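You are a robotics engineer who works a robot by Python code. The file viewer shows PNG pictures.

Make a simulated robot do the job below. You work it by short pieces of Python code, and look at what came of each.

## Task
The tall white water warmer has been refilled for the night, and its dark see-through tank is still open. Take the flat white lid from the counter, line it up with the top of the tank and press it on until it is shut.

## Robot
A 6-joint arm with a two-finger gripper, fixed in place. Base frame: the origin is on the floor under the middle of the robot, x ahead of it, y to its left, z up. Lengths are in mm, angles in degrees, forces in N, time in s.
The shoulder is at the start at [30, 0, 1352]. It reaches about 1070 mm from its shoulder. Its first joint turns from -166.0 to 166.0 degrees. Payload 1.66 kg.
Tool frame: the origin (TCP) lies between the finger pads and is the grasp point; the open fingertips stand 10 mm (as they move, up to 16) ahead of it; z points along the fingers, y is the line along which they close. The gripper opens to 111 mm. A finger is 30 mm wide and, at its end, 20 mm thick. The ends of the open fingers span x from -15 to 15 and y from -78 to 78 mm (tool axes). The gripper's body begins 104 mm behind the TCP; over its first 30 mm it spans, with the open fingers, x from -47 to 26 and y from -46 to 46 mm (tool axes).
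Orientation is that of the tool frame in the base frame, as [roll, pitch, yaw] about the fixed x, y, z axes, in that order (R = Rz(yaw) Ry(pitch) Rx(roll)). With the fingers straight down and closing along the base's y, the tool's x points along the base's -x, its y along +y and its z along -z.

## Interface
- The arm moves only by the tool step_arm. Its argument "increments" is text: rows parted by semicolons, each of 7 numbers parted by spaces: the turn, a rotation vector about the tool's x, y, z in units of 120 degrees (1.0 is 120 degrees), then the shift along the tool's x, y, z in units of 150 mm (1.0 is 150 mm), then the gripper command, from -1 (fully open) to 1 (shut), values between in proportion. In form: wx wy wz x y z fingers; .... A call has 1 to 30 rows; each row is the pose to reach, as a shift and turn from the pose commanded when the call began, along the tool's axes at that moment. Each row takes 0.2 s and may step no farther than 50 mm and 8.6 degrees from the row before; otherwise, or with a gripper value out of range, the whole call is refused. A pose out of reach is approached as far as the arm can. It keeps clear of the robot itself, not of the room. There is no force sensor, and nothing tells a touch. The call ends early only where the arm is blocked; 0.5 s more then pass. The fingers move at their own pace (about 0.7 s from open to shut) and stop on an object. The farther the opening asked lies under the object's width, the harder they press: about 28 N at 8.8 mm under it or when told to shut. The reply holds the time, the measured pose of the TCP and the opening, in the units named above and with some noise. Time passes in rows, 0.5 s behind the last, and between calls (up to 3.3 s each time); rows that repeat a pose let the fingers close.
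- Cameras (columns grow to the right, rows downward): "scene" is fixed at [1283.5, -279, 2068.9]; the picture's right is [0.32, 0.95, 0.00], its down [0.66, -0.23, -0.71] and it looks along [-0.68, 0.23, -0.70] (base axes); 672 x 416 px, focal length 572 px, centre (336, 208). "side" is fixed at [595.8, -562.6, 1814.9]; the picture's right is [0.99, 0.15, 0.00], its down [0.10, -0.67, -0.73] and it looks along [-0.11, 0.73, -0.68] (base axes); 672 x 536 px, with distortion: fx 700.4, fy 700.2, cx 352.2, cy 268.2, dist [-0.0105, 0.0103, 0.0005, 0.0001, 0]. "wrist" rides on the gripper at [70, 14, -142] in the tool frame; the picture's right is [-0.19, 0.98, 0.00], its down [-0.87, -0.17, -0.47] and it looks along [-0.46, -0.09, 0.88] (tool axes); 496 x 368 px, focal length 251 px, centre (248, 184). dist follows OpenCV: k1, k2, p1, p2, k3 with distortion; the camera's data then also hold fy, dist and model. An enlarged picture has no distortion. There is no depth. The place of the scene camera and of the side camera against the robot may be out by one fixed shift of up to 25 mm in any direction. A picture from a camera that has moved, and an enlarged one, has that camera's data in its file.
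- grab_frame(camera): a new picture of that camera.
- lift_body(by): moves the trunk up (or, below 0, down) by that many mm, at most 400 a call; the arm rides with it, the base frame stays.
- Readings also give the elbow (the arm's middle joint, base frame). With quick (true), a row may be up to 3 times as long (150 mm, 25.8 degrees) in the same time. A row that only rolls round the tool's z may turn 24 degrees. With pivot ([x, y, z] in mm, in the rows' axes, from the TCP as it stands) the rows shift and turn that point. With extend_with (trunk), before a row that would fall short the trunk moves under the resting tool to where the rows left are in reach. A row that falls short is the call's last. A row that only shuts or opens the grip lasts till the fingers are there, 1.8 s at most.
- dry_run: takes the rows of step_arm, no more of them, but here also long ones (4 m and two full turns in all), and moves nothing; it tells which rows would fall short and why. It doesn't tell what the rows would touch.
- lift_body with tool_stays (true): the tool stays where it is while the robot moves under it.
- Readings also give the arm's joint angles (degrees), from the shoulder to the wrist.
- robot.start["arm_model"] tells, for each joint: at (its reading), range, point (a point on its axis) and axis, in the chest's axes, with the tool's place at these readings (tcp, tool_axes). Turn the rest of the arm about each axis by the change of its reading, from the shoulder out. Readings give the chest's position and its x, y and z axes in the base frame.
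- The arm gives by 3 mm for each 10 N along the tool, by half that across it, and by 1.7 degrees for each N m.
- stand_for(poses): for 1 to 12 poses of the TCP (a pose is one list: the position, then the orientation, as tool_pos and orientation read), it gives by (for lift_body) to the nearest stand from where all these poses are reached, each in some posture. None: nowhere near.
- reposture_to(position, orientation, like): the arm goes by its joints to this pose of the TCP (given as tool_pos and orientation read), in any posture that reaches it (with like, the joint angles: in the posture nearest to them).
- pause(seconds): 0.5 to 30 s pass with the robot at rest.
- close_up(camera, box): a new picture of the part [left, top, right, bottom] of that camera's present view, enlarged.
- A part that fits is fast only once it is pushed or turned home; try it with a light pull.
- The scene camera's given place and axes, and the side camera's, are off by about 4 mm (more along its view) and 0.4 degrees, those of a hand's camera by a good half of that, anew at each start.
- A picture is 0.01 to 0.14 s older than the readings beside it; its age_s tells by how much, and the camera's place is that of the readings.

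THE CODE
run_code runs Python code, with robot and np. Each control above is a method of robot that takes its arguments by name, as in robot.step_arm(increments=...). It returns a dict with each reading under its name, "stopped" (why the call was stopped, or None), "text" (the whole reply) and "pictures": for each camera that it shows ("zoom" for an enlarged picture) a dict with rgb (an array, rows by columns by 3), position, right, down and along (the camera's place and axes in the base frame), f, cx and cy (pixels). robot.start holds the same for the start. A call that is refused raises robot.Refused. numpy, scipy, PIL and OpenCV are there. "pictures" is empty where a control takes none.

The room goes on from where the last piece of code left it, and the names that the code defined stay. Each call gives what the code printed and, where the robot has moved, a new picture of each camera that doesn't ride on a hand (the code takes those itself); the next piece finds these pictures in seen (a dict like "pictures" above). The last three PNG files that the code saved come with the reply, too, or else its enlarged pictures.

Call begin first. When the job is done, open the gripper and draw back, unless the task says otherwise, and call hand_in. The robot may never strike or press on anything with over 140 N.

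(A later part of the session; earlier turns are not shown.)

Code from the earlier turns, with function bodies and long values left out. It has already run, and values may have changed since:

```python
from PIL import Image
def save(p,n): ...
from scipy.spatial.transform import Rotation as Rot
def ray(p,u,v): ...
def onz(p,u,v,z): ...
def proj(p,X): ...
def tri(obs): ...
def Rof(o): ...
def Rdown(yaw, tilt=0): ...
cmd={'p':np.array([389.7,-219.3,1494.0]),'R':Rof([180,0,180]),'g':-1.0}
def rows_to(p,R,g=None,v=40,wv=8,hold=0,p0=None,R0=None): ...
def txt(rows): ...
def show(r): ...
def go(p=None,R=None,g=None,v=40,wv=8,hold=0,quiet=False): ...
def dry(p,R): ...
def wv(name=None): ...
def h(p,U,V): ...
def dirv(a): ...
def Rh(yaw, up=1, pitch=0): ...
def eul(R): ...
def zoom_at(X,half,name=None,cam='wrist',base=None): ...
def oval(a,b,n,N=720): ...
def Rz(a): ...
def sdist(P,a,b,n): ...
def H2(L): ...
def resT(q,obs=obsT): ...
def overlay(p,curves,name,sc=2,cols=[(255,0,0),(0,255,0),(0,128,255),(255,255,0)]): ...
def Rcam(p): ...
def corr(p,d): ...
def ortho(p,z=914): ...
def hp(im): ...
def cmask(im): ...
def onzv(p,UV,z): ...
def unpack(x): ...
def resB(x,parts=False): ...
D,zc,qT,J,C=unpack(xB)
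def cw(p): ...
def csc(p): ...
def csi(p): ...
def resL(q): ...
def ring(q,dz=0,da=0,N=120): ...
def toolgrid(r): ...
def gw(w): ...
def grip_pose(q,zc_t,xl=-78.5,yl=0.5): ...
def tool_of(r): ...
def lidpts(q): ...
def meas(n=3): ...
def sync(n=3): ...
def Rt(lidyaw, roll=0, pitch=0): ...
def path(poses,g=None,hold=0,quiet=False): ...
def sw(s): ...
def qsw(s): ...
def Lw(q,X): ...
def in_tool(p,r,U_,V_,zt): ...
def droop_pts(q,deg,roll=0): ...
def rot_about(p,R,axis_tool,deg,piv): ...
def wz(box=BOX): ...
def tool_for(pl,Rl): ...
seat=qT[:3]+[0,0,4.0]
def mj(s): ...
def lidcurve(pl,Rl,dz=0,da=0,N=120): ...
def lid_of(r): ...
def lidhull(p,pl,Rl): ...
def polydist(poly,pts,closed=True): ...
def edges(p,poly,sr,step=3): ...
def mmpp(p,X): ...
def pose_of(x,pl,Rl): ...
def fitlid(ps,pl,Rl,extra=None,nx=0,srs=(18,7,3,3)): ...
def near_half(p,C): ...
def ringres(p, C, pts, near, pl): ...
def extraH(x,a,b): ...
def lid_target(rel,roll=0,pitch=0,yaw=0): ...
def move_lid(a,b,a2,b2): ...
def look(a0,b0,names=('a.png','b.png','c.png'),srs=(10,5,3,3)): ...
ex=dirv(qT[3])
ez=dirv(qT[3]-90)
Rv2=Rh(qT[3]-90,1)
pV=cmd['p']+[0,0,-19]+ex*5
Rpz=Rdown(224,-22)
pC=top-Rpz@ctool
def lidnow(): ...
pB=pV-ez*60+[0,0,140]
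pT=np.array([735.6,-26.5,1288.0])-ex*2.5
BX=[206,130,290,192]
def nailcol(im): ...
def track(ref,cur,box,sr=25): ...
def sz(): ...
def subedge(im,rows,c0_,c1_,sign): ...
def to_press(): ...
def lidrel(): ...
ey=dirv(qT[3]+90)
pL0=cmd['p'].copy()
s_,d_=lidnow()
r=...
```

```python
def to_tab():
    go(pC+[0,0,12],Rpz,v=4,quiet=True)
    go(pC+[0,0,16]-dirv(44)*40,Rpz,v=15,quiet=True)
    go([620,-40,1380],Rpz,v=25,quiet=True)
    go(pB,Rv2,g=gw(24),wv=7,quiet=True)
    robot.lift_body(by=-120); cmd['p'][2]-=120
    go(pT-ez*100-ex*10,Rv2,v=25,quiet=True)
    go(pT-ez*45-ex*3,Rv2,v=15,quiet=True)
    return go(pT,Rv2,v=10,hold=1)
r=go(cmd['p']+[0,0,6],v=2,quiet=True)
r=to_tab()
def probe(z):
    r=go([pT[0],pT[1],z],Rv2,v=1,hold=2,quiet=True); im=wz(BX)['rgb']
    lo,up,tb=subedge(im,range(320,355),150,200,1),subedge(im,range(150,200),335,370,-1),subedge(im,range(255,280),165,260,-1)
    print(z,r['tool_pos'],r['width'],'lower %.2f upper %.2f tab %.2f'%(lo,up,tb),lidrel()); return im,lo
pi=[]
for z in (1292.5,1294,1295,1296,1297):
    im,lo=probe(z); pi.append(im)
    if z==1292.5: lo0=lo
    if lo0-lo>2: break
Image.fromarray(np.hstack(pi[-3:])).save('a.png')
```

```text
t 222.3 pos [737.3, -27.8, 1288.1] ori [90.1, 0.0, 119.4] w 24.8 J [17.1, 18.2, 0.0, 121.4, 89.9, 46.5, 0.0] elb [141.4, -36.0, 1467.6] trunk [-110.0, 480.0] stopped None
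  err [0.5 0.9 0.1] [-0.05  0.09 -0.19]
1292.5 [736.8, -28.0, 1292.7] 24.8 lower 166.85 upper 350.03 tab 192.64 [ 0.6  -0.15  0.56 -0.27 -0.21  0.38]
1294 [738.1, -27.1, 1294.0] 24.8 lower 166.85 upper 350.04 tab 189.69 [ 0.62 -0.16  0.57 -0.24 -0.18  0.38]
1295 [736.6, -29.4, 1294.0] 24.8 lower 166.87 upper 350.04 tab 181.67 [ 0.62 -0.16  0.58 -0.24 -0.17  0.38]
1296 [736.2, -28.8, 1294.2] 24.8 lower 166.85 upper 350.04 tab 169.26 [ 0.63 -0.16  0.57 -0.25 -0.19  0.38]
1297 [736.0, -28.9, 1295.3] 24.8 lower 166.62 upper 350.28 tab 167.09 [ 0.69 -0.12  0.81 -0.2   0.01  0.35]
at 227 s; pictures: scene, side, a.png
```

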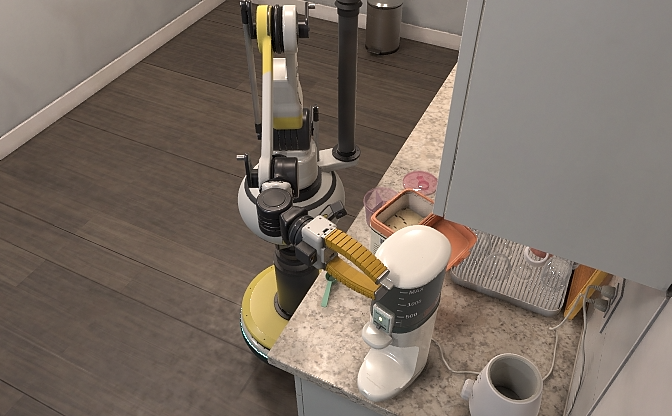

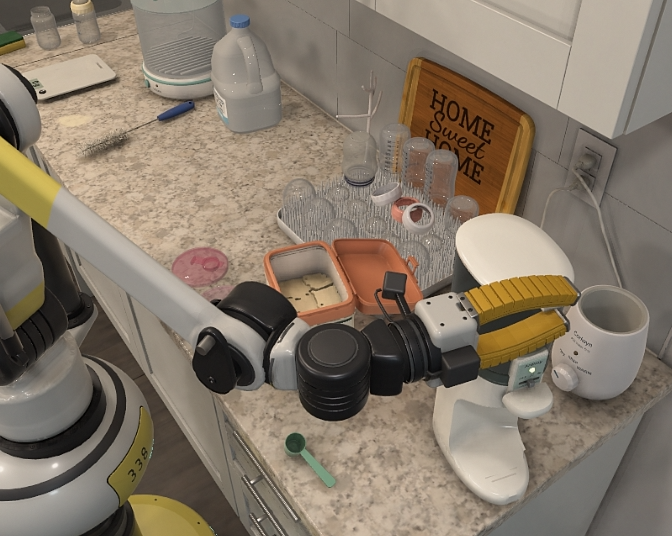

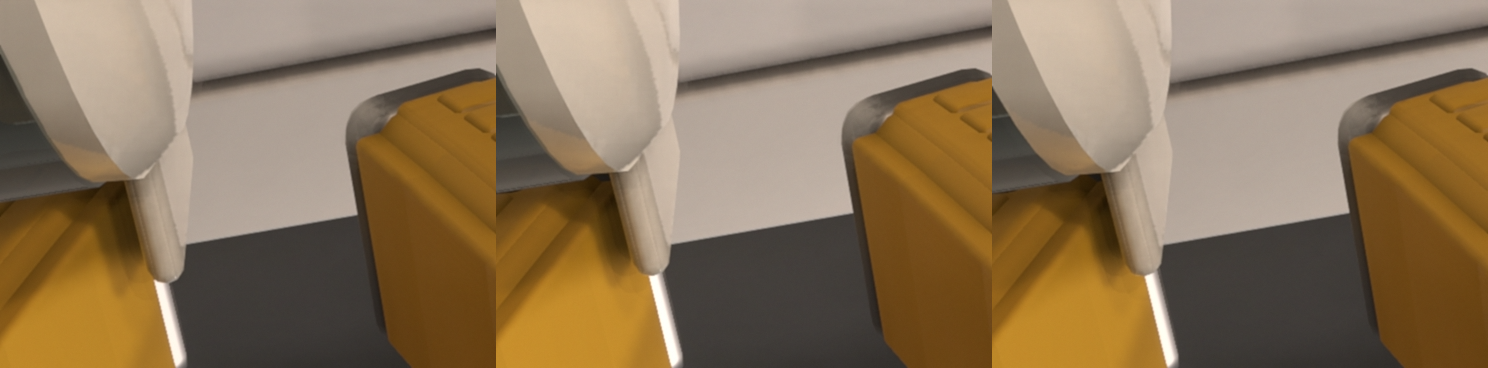

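```python
for z in (1298,1299):
    im,lo=probe(z)
    if lo0-lo>2: break
Image.fromarray(im).save('a.png')
r=go([pT[0],pT[1],1286],Rv2,v=1.5,hold=1); print(lidrel())
# which level tool directions are in reach around the tank?
for psi in (25,15,10,5,0,-10):
    out_=[]
    for dl in (-90,90,82,75):
        yaw=psi+dl; c=seat+[0,0,10]; tab=c-dirv(psi)*94; res=[]
        for up in (1,):
            R=Rh(yaw,up); p=tab-7*R[:,2]
            res.append(robot.stand_for(poses=[list(p)+eul(R),list(p-30*R[:,2])+eul(R),list(p+[0,0,25])+eul(R)])['text'])
        W=p-250*R[:,2]; rad=np.degrees(np.arctan2(W[1],W[0]-30))
        out_.append((dl,res,'J5 %.0f'%(yaw-rad)))
    print(psi,out_)
```

```text
1298 [735.4, -29.2, 1297.9] 24.8 lower 166.62 upper 350.27 tab 167.11 [ 0.76 -0.15  1.23 -0.13  0.37  0.34]
1299 [736.6, -28.0, 1297.8] 24.8 lower 166.55 upper 350.27 tab 167.10 [ 0.66 -0.08  1.74 -0.12  0.65  0.35]
t 230.3 pos [735.2, -28.9, 1285.2] ori [90.0, 0.0, 119.4] w 24.8 J [17.2, 18.4, 0.0, 121.9, 89.9, 46.6, 0.0] elb [139.1, -39.4, 1469.7] trunk [-110.0, 480.0] stopped None
  err [-1.6 -0.2 -0.8] [ 0.   -0.   -0.19]
[ 0.65 -0.14  0.54 -0.27 -0.21  0.23]
25 [(-90, ['by: 0.0'], 'J5 -93'), (90, ['by: None'], 'J5 132'), (82, ['by: None'], 'J5 126'), (75, ['by: None'], 'J5 121')]
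15 [(-90, ['by: 0.0'], 'J5 -104'), (90, ['by: None'], 'J5 123'), (82, ['by: None'], 'J5 117'), (75, ['by: 0.0'], 'J5 111')]
10 [(-90, ['by: 0.0'], 'J5 -109'), (90, ['by: None'], 'J5 119'), (82, ['by: 0.0'], 'J5 112'), (75, ['by: 0.0'], 'J5 106')]
5 [(-90, ['by: None'], 'J5 -114'), (90, ['by: None'], 'J5 114'), (82, ['by: 0.0'], 'J5 107'), (75, ['by: 0.0'], 'J5 101')]
0 [(-90, ['by: None'], 'J5 -119'), (90, ['by: 0.0'], 'J5 109'), (82, ['by: 0.0'], 'J5 102'), (75, ['by: 0.0'], 'J5 96')]
-10 [(-90, ['by: None'], 'J5 -128'), (90, ['by: 0.0'], 'J5 99'), (82, ['by: 0.0'], 'J5 91'), (75, ['by: 0.0'], 'J5 84')]
at 230 s; pictures: scene, side, a.png
```

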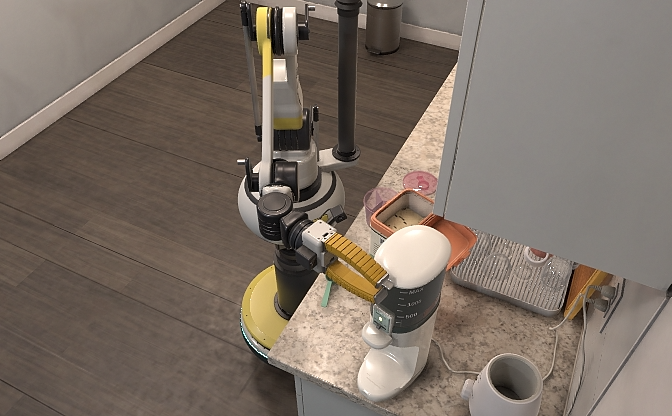

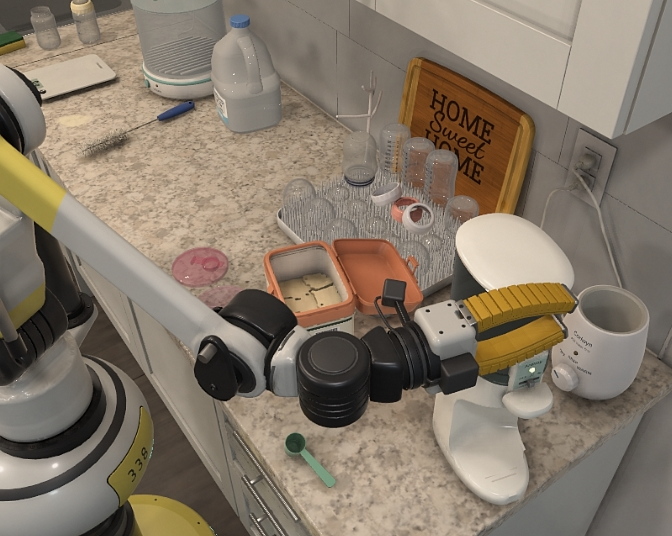

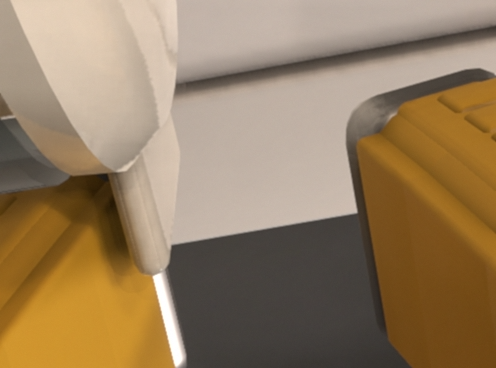

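```python
def gpose(c,psi,s,dr=94.0,dzt=9,dh=2.4,roll=0):
    yaw=psi+s*84; R=Rh(yaw,1); d=dirv(psi-s*6)
    p=c-d*dr-R[:,2]*dzt+[0,0,dh]
    if roll: p,R=rot_about(p,R,[0,0,1],-s*roll,np.array([-s*9,0,7.]))
    return p,R
def rows_of(poses,g):
    p0,R0=cmd['p'],cmd['R']
    return [np.r_[Rot.from_matrix(R0.T@R).as_rotvec(degrees=True)/120,R0.T@(p-p0)/150,g] for p,R in poses]
r=go(cmd['p']-ex*25,v=8,quiet=True)
cH=seat+[0,0,70]
p_,R_=gpose(cH,qT[3],-1,roll=5)
r=go(cmd['p']+[0,0,70],v=20,quiet=True); r=go(p_,R_,v=15)
psis=[qT[3]+(5-qT[3])*(1-np.cos(np.pi*i/28))/2 for i in range(1,29)]
poses=[gpose(cH,ps,-1,roll=5) for ps in psis]
print(robot.dry_run(increments=txt(rows_of(poses,cmd['g'])))['text'])
for part in (poses[:9],poses[9:12],poses[12:16]):
    r=path(part)
```

```text
t 233.6 pos [740.5, -22.4, 1353.0] ori [90.3, -5.1, 125.4] w 24.8 J [18.1, 16.8, 0.0, 109.7, 89.6, 53.5, 5.3] elb [134.1, -35.3, 1469.1] trunk [-110.0, 480.0] stopped None
  err [-0.7 -0.4 -1.2] [-0.09  0.3  -0.16]
every row is in reach
t 235.9 pos [697.4, -34.9, 1353.2] ori [90.2, -5.1, 98.5] w 24.8 J [9.6, 1.1, 0.0, 112.6, 89.3, 18.2, 5.7] elb [38.7, 0.5, 1486.3] trunk [-110.0, 480.0] stopped None
  err [-1.9 -0.3 -1. ] [ 0.07  0.21 -0.26]
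t 237.0 pos [669.8, -30.8, 1353.5] ori [90.1, -5.0, 80.9] w 24.8 J [-1.2, -4.1, 0.0, 112.5, 90.2, -10.3, 4.8] elb [2.1, -0.8, 1486.6] trunk [-110.0, 480.0] stopped None
  err [-0.5  1.  -0.7] [ 0.02  0.1  -0.14]
t 238.2 pos [632.0, -12.3, 1355.0] ori [90.2, -5.1, 55.6] w 24.8 J [-18.0, -0.4, 0.0, 112.5, 90.1, -52.4, 5.0] elb [26.9, -1.5, 1486.8] trunk [-110.0, 480.0] stopped None
  err [-1.2  0.5  0.8] [0.2  0.11 0.07]
at 238 s; pictures: scene, side
```

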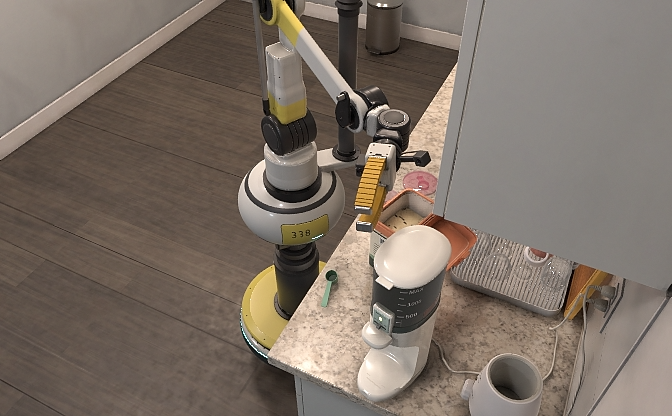

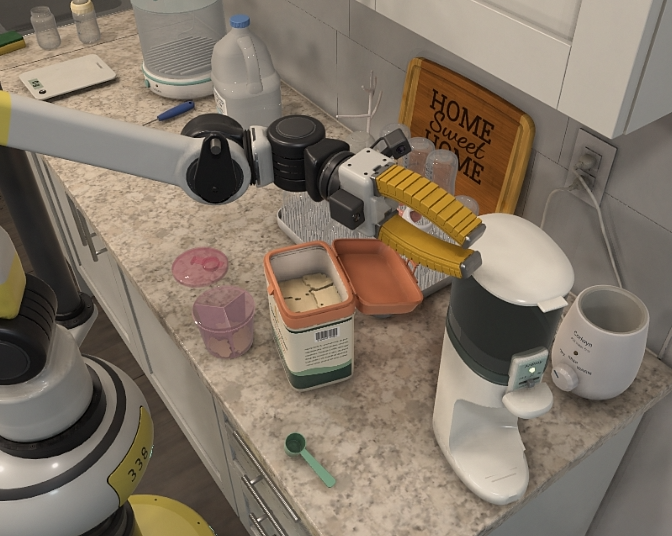

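```python
r=path([(p-[0,0,15],R) for p,R in poses[16:]])
save(robot.grab_frame(camera='side')['pictures']['side'],'a.png'); save(robot.grab_frame(camera='scene')['pictures']['scene'],'b.png')
r=path([(p-[0,0,5],R) for p,R in poses[::-1][1:]]+[(p_,R_)])
Lr=lidrel(); print(Lr)
cL=seat+Rz(qT[3])@Lr[:3]; psiL=qT[3]+Lr[5]
pG,RG=gpose(cL,psiL,-1,dr=94.5)
dd=dirv(psiL+6)
r=go(pG-dd*25+[0,0,65],RG,v=15,quiet=True)
r=go(pG-dd*25,RG,v=20,quiet=True)
r=go(pG,RG,v=5,hold=2)
r=go(g=gw(14),hold=4)
w0=zoom_at(cmd['p']+RG@np.array([10,0,5]),50); overlay(w0,[],'c.png')
```

```text
t 241.1 pos [600.2, 51.7, 1338.7] ori [89.9, -4.7, 11.0] w 24.8 J [-29.6, 27.3, 0.0, 108.1, 89.8, -108.6, 4.7] elb [180.7, 83.7, 1446.1] trunk [-110.0, 480.0] stopped None
  err [ 0.3  1.2 -0.5] [-0.16  0.28 -0.01]
t 247.1 pos [740.5, -22.2, 1353.0] ori [90.2, -4.9, 125.4] w 24.8 J [18.2, 16.8, 0.0, 109.7, 89.7, 53.5, 5.0] elb [131.4, -32.3, 1469.8] trunk [-110.0, 480.0] stopped None
  err [-0.7 -0.2 -1.2] [-0.2   0.1  -0.17]
[ 0.7  -0.37  0.83 -0.07  0.07  0.86]
t 250.7 pos [742.6, -21.1, 1285.3] ori [90.3, 0.1, 126.5] w 24.8 J [18.3, 22.0, 0.0, 120.1, 89.7, 54.8, 0.1] elb [164.9, -42.6, 1458.3] trunk [-110.0, 480.0] stopped None
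  err [-0.1 -0.2 -0.5] [-0.26  0.18  0.05]
t 252.3 pos [742.7, -21.2, 1285.2] ori [90.3, 0.1, 126.5] w 14.5 J [18.3, 22.0, 0.0, 120.1, 89.7, 54.8, 0.0] elb [164.9, -42.6, 1458.3] trunk [-110.0, 480.0] stopped None
  err [ 0.  -0.3 -0.6] [-0.26  0.18  0.05]
at 252 s; pictures: scene, side, a.png, b.png, c.png
```

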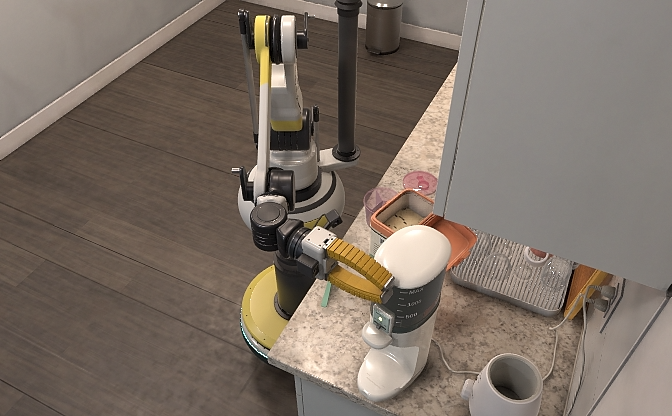

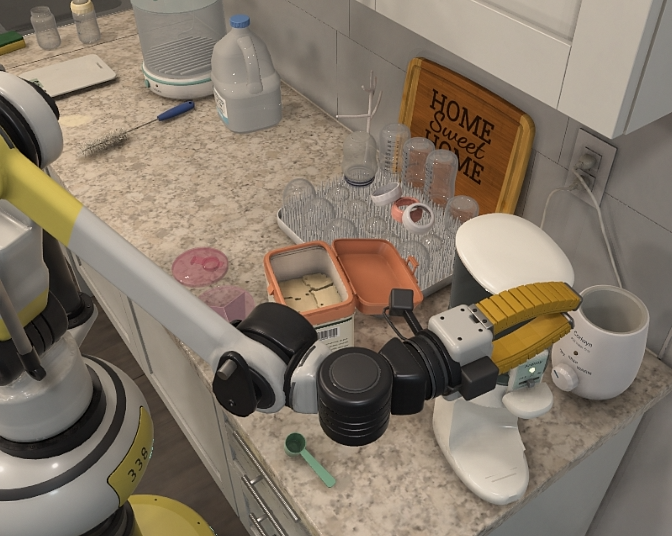

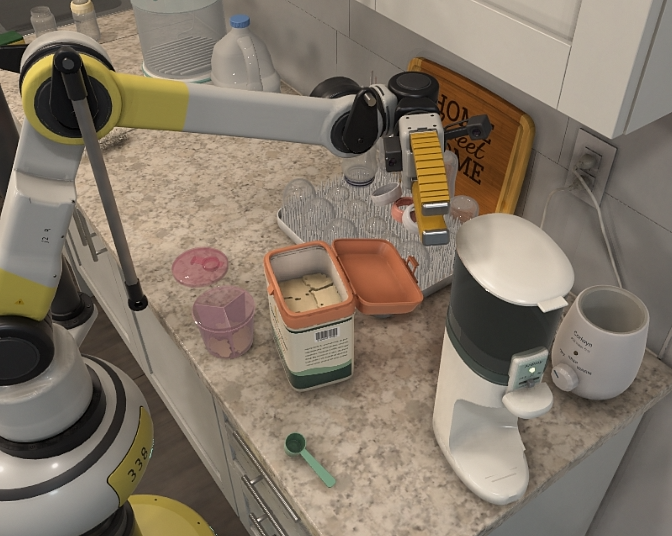

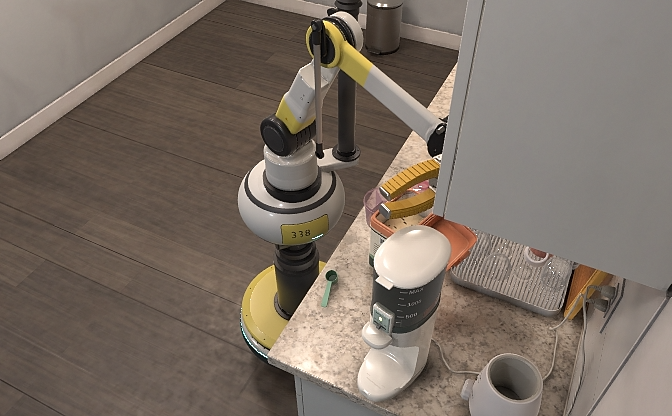

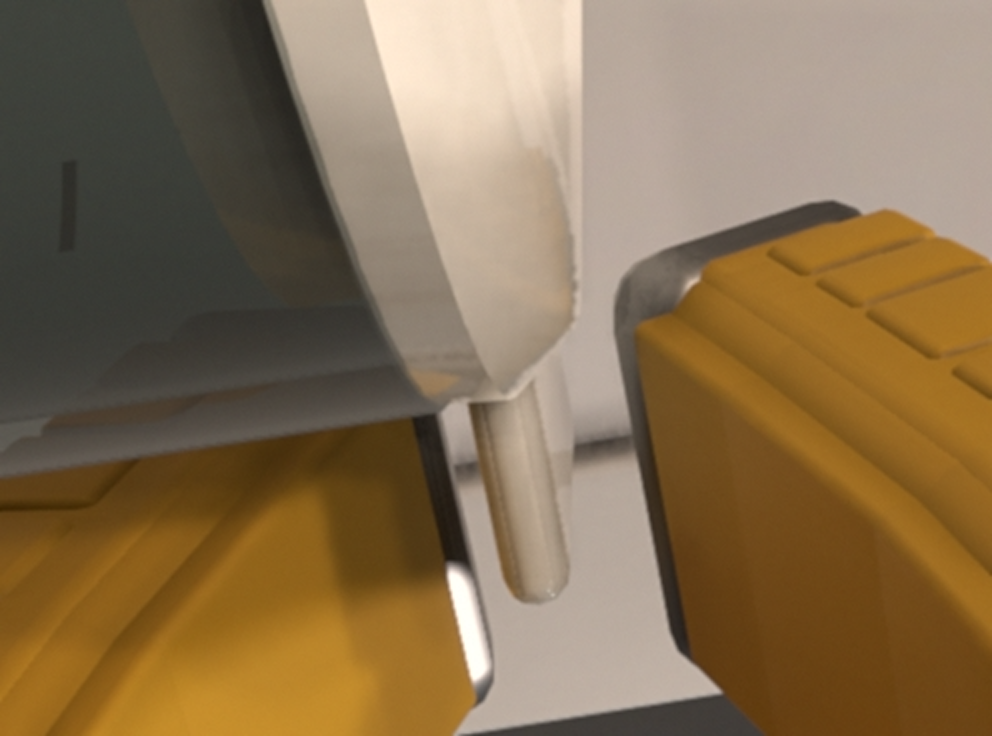

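```python
r=go(g=1,hold=5)
pg0,Rg0=cmd['p'].copy(),cmd['R'].copy()
p1=cmd['p']+[0,0,28]-dd*0.8
p2,R2=rot_about(p1,cmd['R'],[0,0,1],4.5,np.array([9,0,7.]))
poses=[(pg0+(p1-pg0)*s,Rg0) for s in(.05,.15,.3,.5,.7,.88,1)]+[rot_about(p1,Rg0,[0,0,1],a_,np.array([9,0,7.])) for a_ in(1.2,3.2,4.5)]
r=path(poses)
def look2(a0,b0,names=('a.png','b.png'),srs=(16,8,4,3,3)):
    s_=zoom_at(seat+[0,0,15],72,None,'scene'); d_=zoom_at(seat+[0,0,15],100,None,'side')
    x,E,s=fitlid([csc(s_),csi(d_)],a0,b0,srs=srs); a,b=pose_of(x,a0,b0)
    e=Rot.from_matrix(b).as_euler('xyz',degrees=True)
    print('rel tank',np.round((a-seat)@Rz(qT[3]),2),'roll,pitch,psi',np.round(e,2),[len(e) for e in E],'med',np.round(np.median(np.abs(s.fun))*.5,2))
    for p,n in zip((csc(s_),csi(d_)),names): overlay(p,[lidcurve(a,b,-4,0,60),ring(qT,N=60)],n)
    return a,b
a,b=look2(cL+[0,0,28],Rz(psiL)); wv('c.png');
```

```text
t 254.1 pos [742.7, -21.3, 1284.4] ori [90.3, 0.1, 126.5] w 1.0 J [18.3, 22.0, 0.0, 120.1, 89.8, 54.8, 0.0] elb [164.9, -42.6, 1458.3] trunk [-110.0, 480.0] stopped None
  err [ 0.  -0.4 -1.4] [-0.26  0.18  0.05]
t 256.6 pos [742.7, -21.3, 1312.2] ori [90.1, -4.3, 126.5] w 0.9 J [18.3, 20.1, 0.0, 115.9, 89.9, 54.9, 4.5] elb [153.9, -37.3, 1465.1] trunk [-110.0, 480.0] stopped None
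  err [-0.5  0.3 -0.9] [-0.22 -0.04  0.06]
rel tank [ 0.68 -0.18 30.08] roll,pitch,psi [  0.97  -1.08 119.96] [51, 45] med 0.11
at 257 s; pictures: scene, side, a.png, b.png, c.png
```

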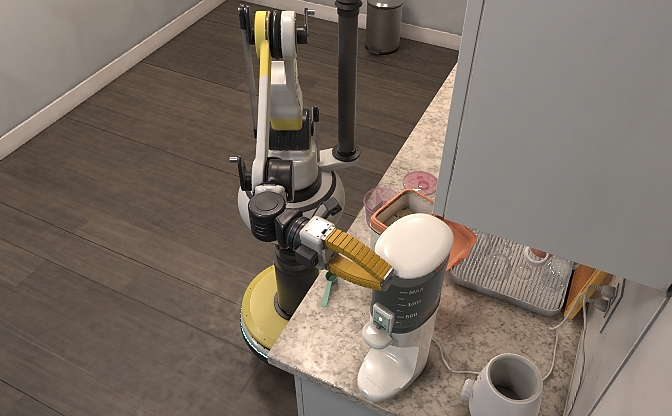

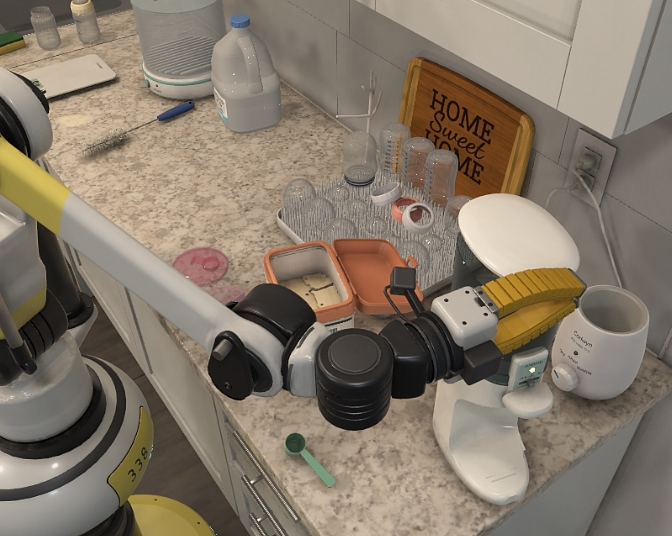

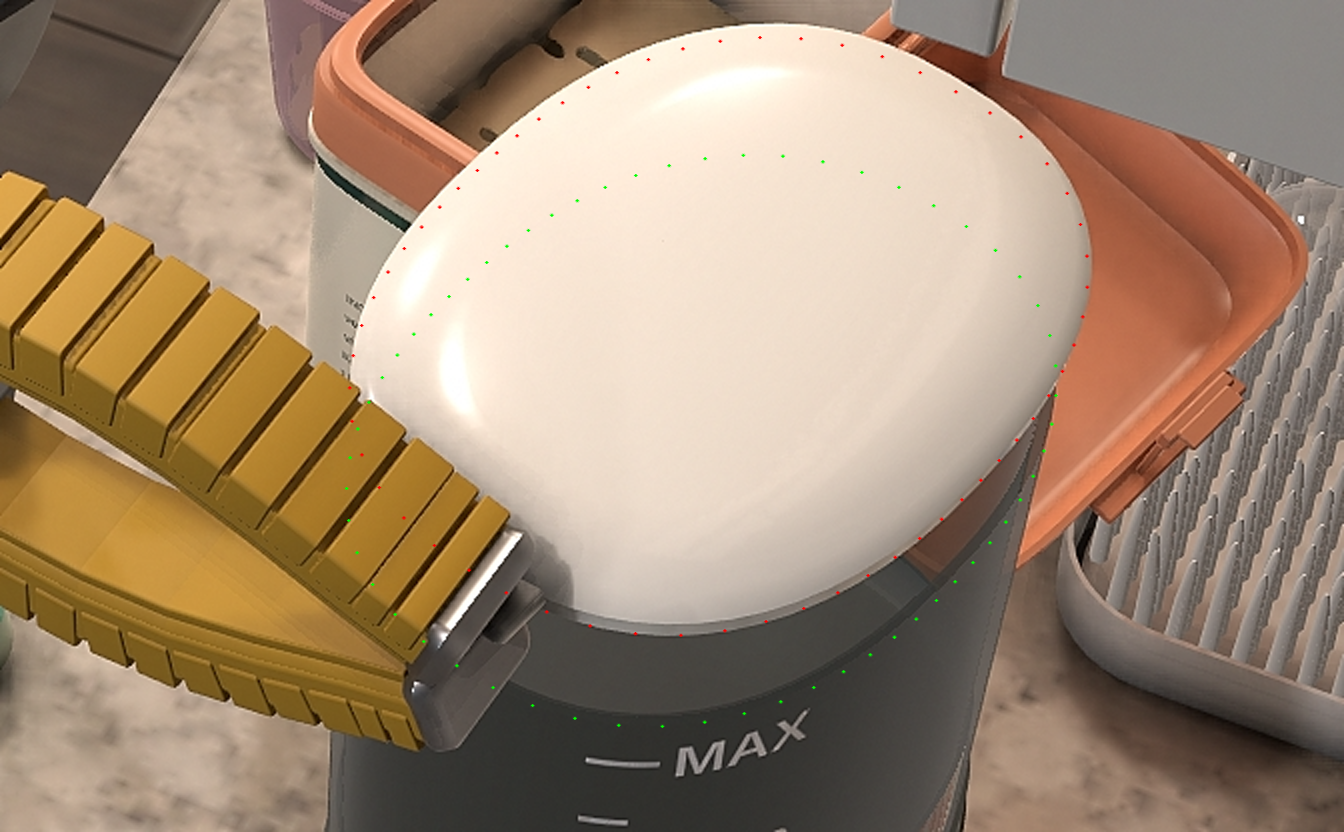

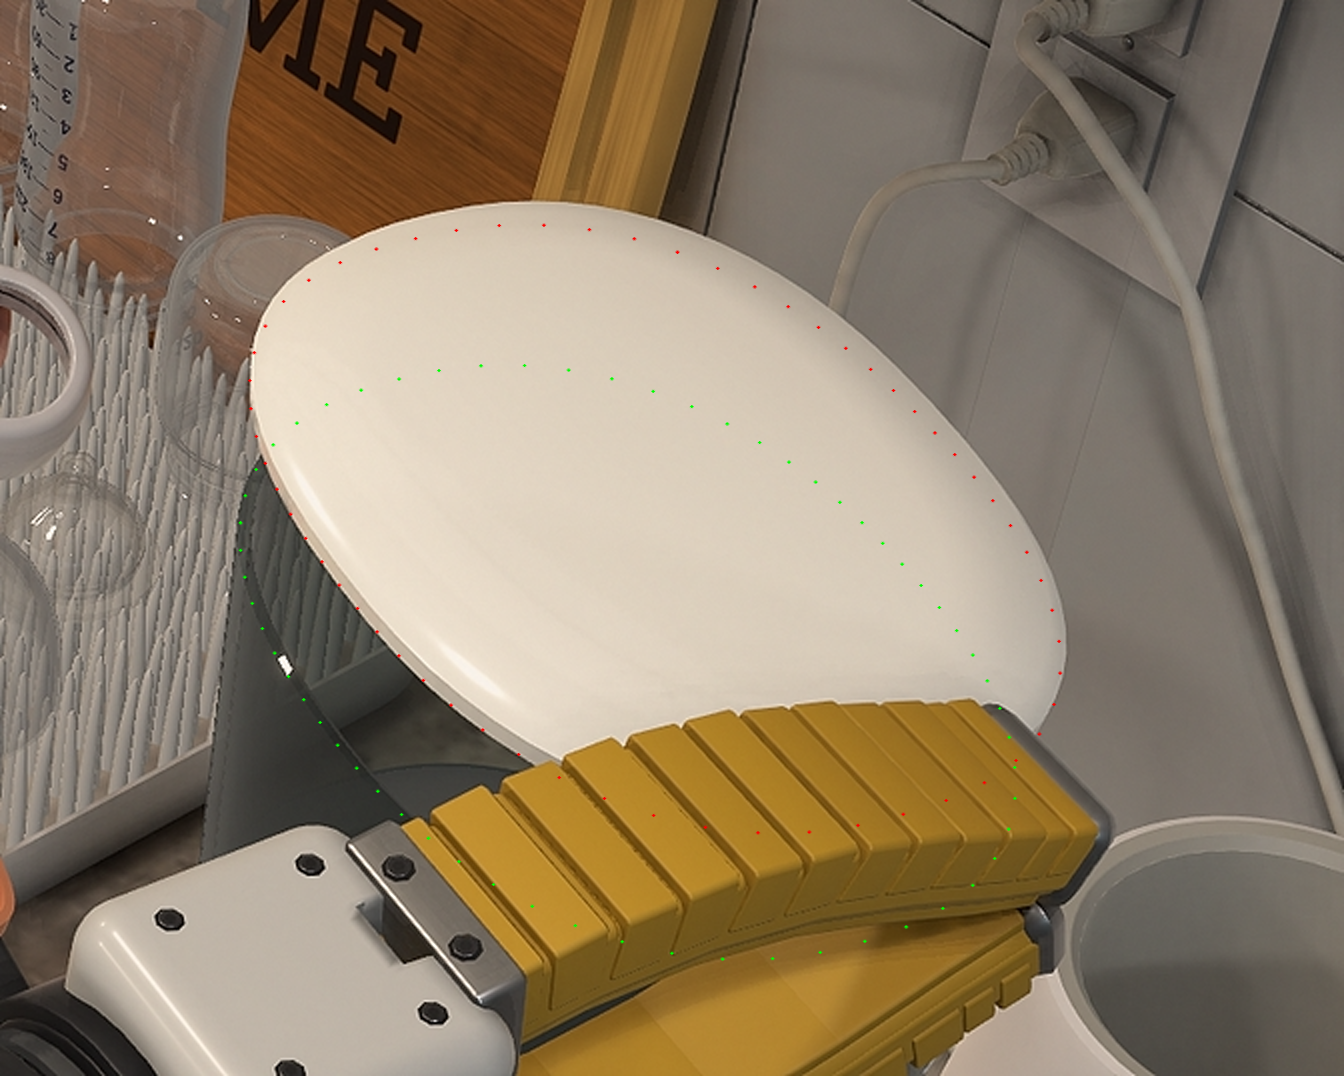

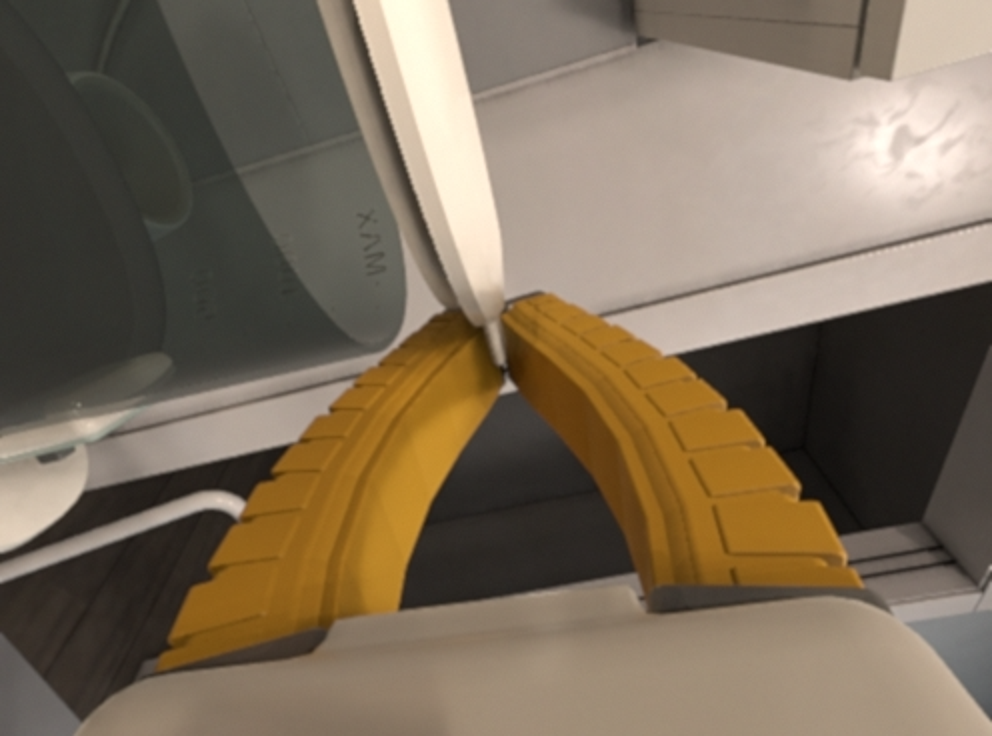

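```python
p0,R0=cmd['p'].copy(),cmd['R'].copy(); cc=np.r_[seat[:2],a[2]]; a0=a.copy(); b0=b.copy()
tot=5-119.96
def spin(s):
    A=Rz(tot*s); return a0+(cc-a0)*s+A@(p0-a0),A@R0
poses=[spin((1-np.cos(np.pi*i/29))/2) for i in range(1,30)]
t=robot.dry_run(increments=txt(rows_of(poses,1)))['text']; print(t)
if 'every row' in t:
    r=path(poses)
    a,b=look2(cc+[0,0,-2],Rz(tot)@b0); wv('c.png')
```

```text
every row is in reach
t 262.5 pos [597.4, 49.7, 1313.4] ori [90.2, -4.2, 11.5] w 0.9 J [-29.6, 28.0, 0.0, 112.0, 90.1, -108.2, 4.4] elb [183.0, 89.5, 1442.2] trunk [-110.0, 480.0] stopped None
  err [-1.3  0.4  0.3] [0.14 0.33 0.02]
rel tank [ 3.33  3.05 24.61] roll,pitch,psi [1.37 2.24 6.24] [55, 50] med 0.1
at 262 s; pictures: scene, side, a.png, b.png, c.png
```

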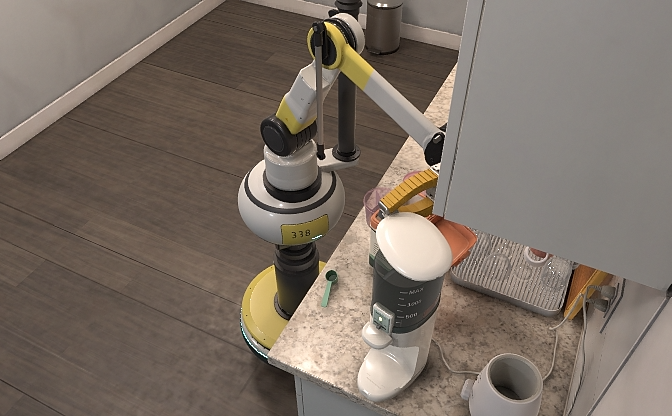

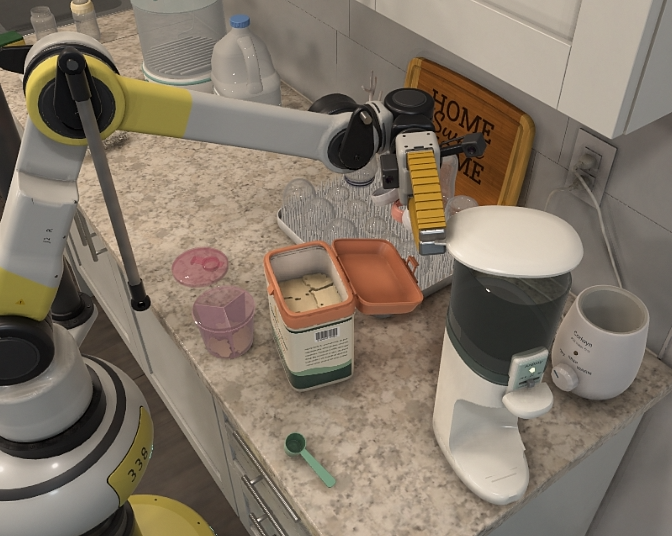

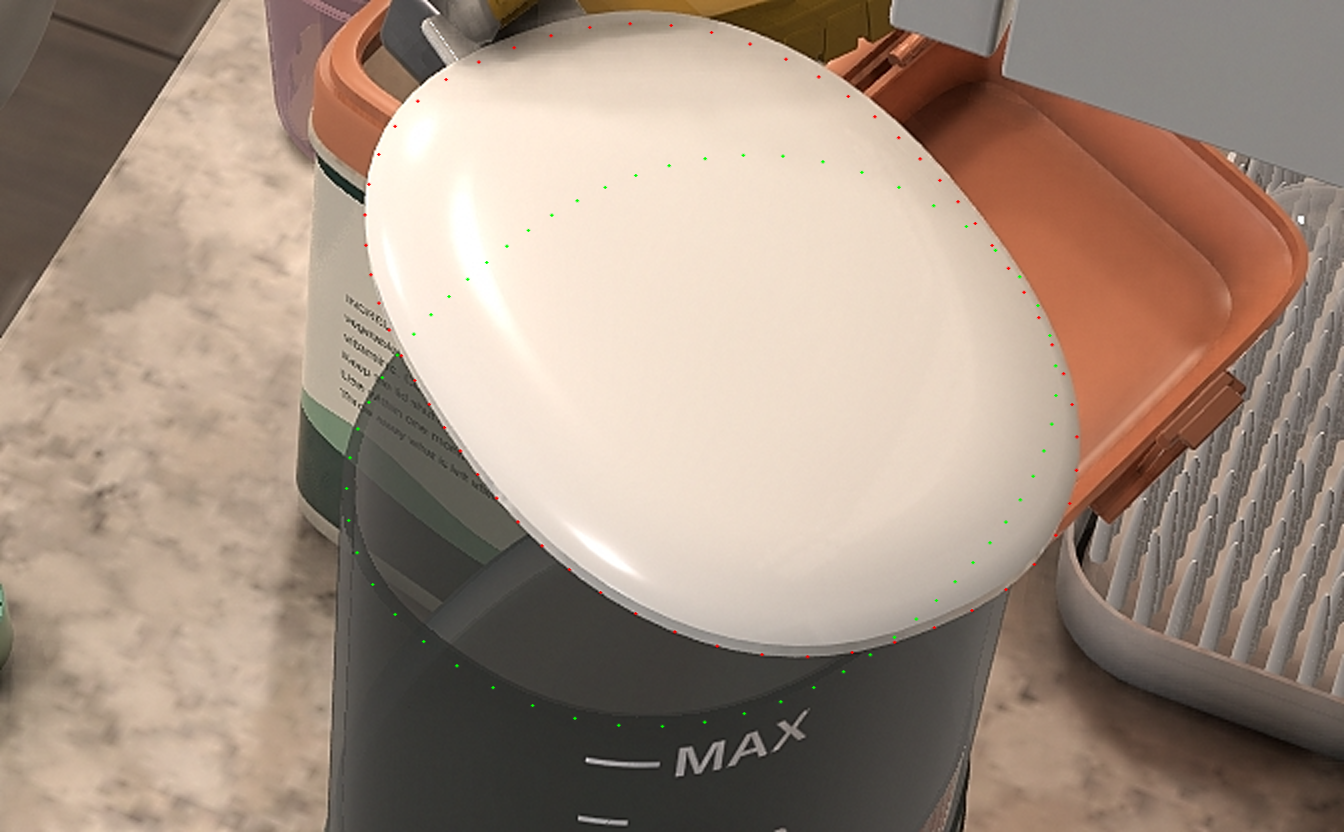

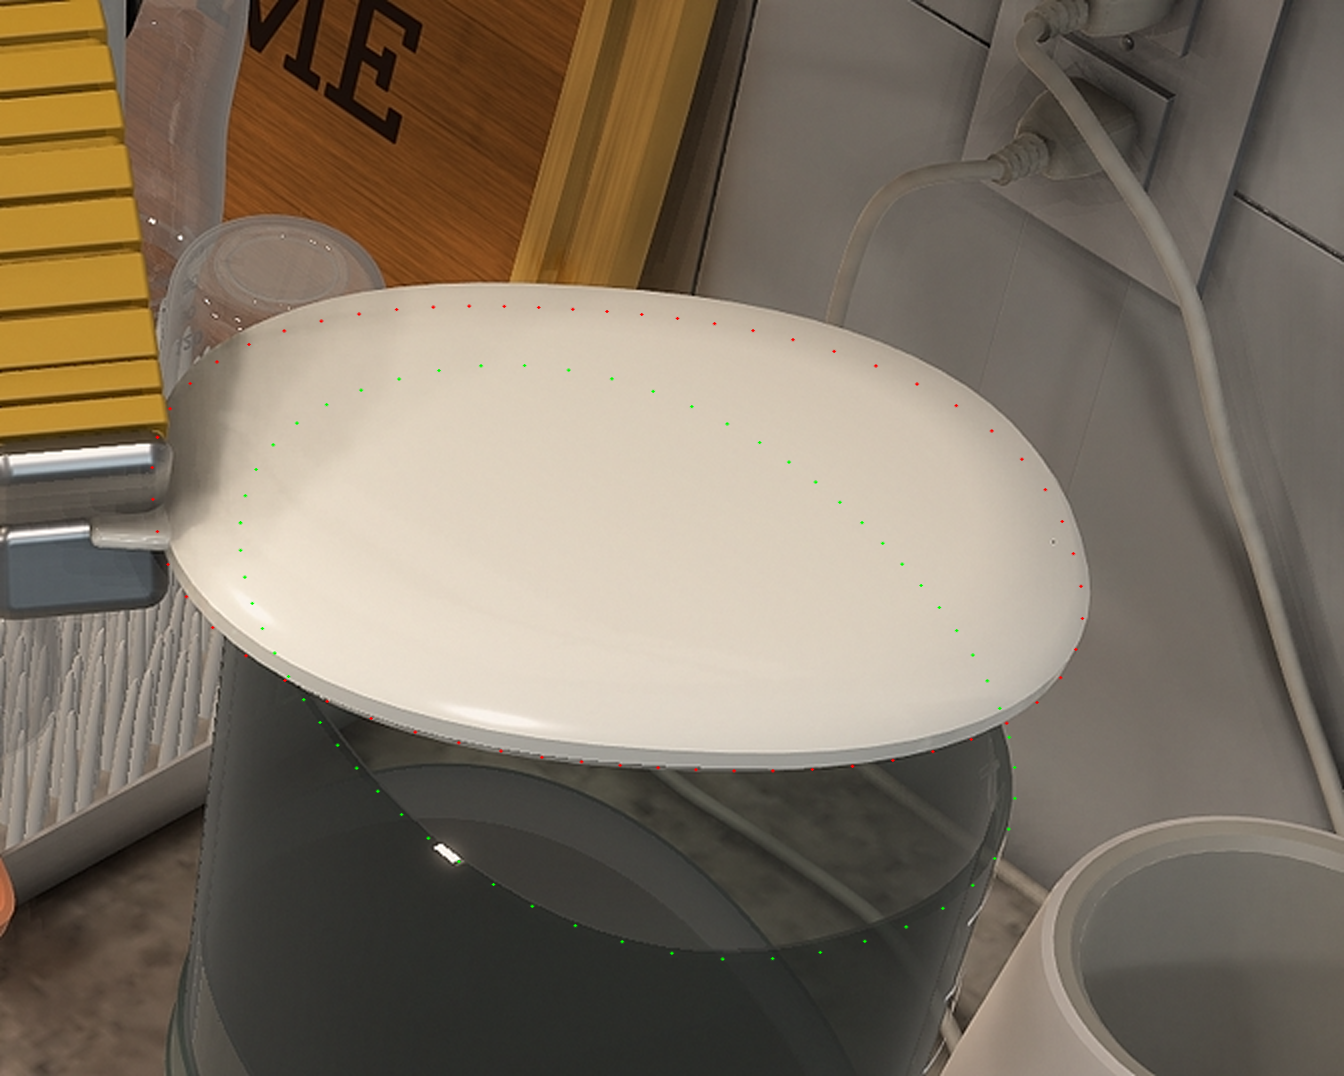

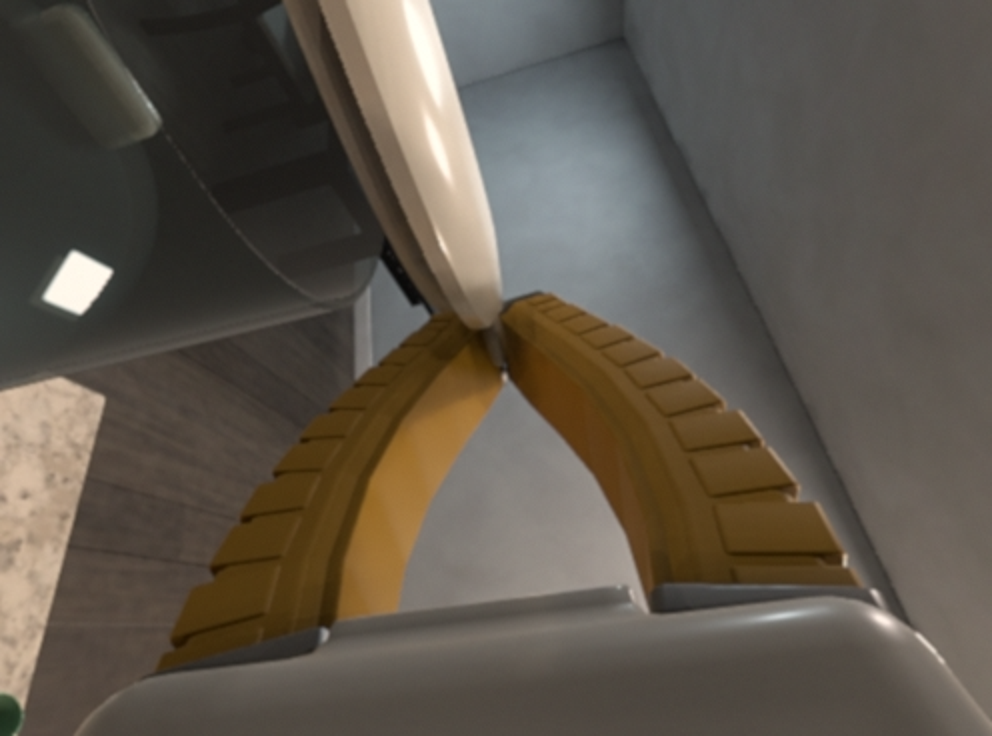

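```python
def lid_abs(z,psi,pitch=0,roll=0,xy=(0,0)):
    return seat+Rz(qT[3])@np.array([xy[0],xy[1],z],float),Rot.from_euler('xyz',[roll,pitch,psi],degrees=True).as_matrix()
t1=lid_abs(20,5.0,1.2,0.5); P1=move_lid(a,b,*t1); t2=lid_abs(7.0,5.0,1.2,0.5); P2=move_lid(a,b,*t2)
mid=((cmd['p']+P1[0])/2,cmd['R']@Rot.from_rotvec(Rot.from_matrix(cmd['R'].T@P1[1]).as_rotvec()/2).as_matrix())
poses=[mid,P1]+[(P1[0]+(P2[0]-P1[0])*s,P1[1]) for s in(.25,.5,.7,.85,1)]
r=path(poses)
a,b=look2(*lid_abs(8.3,5)); w0=zoom_at(cmd['p']+cmd['R']@np.array([35,0,5]),90,'c.png')
```

```text
t 264.2 pos [601.8, 50.7, 1291.8] ori [89.1, -5.4, 10.2] w 0.9 J [-29.2, 30.9, 0.0, 114.8, 89.0, -109.2, 5.2] elb [196.4, 94.2, 1434.7] trunk [-110.0, 480.0] stopped None
  err [-0.9  0.8 -2.1] [ 0.06  0.07 -0.15]
rel tank [-0.79  0.28  8.02] roll,pitch,psi [0.36 0.63 4.79] [52, 54] med 0.09
at 264 s; pictures: scene, side, a.png, b.png, c.png
```

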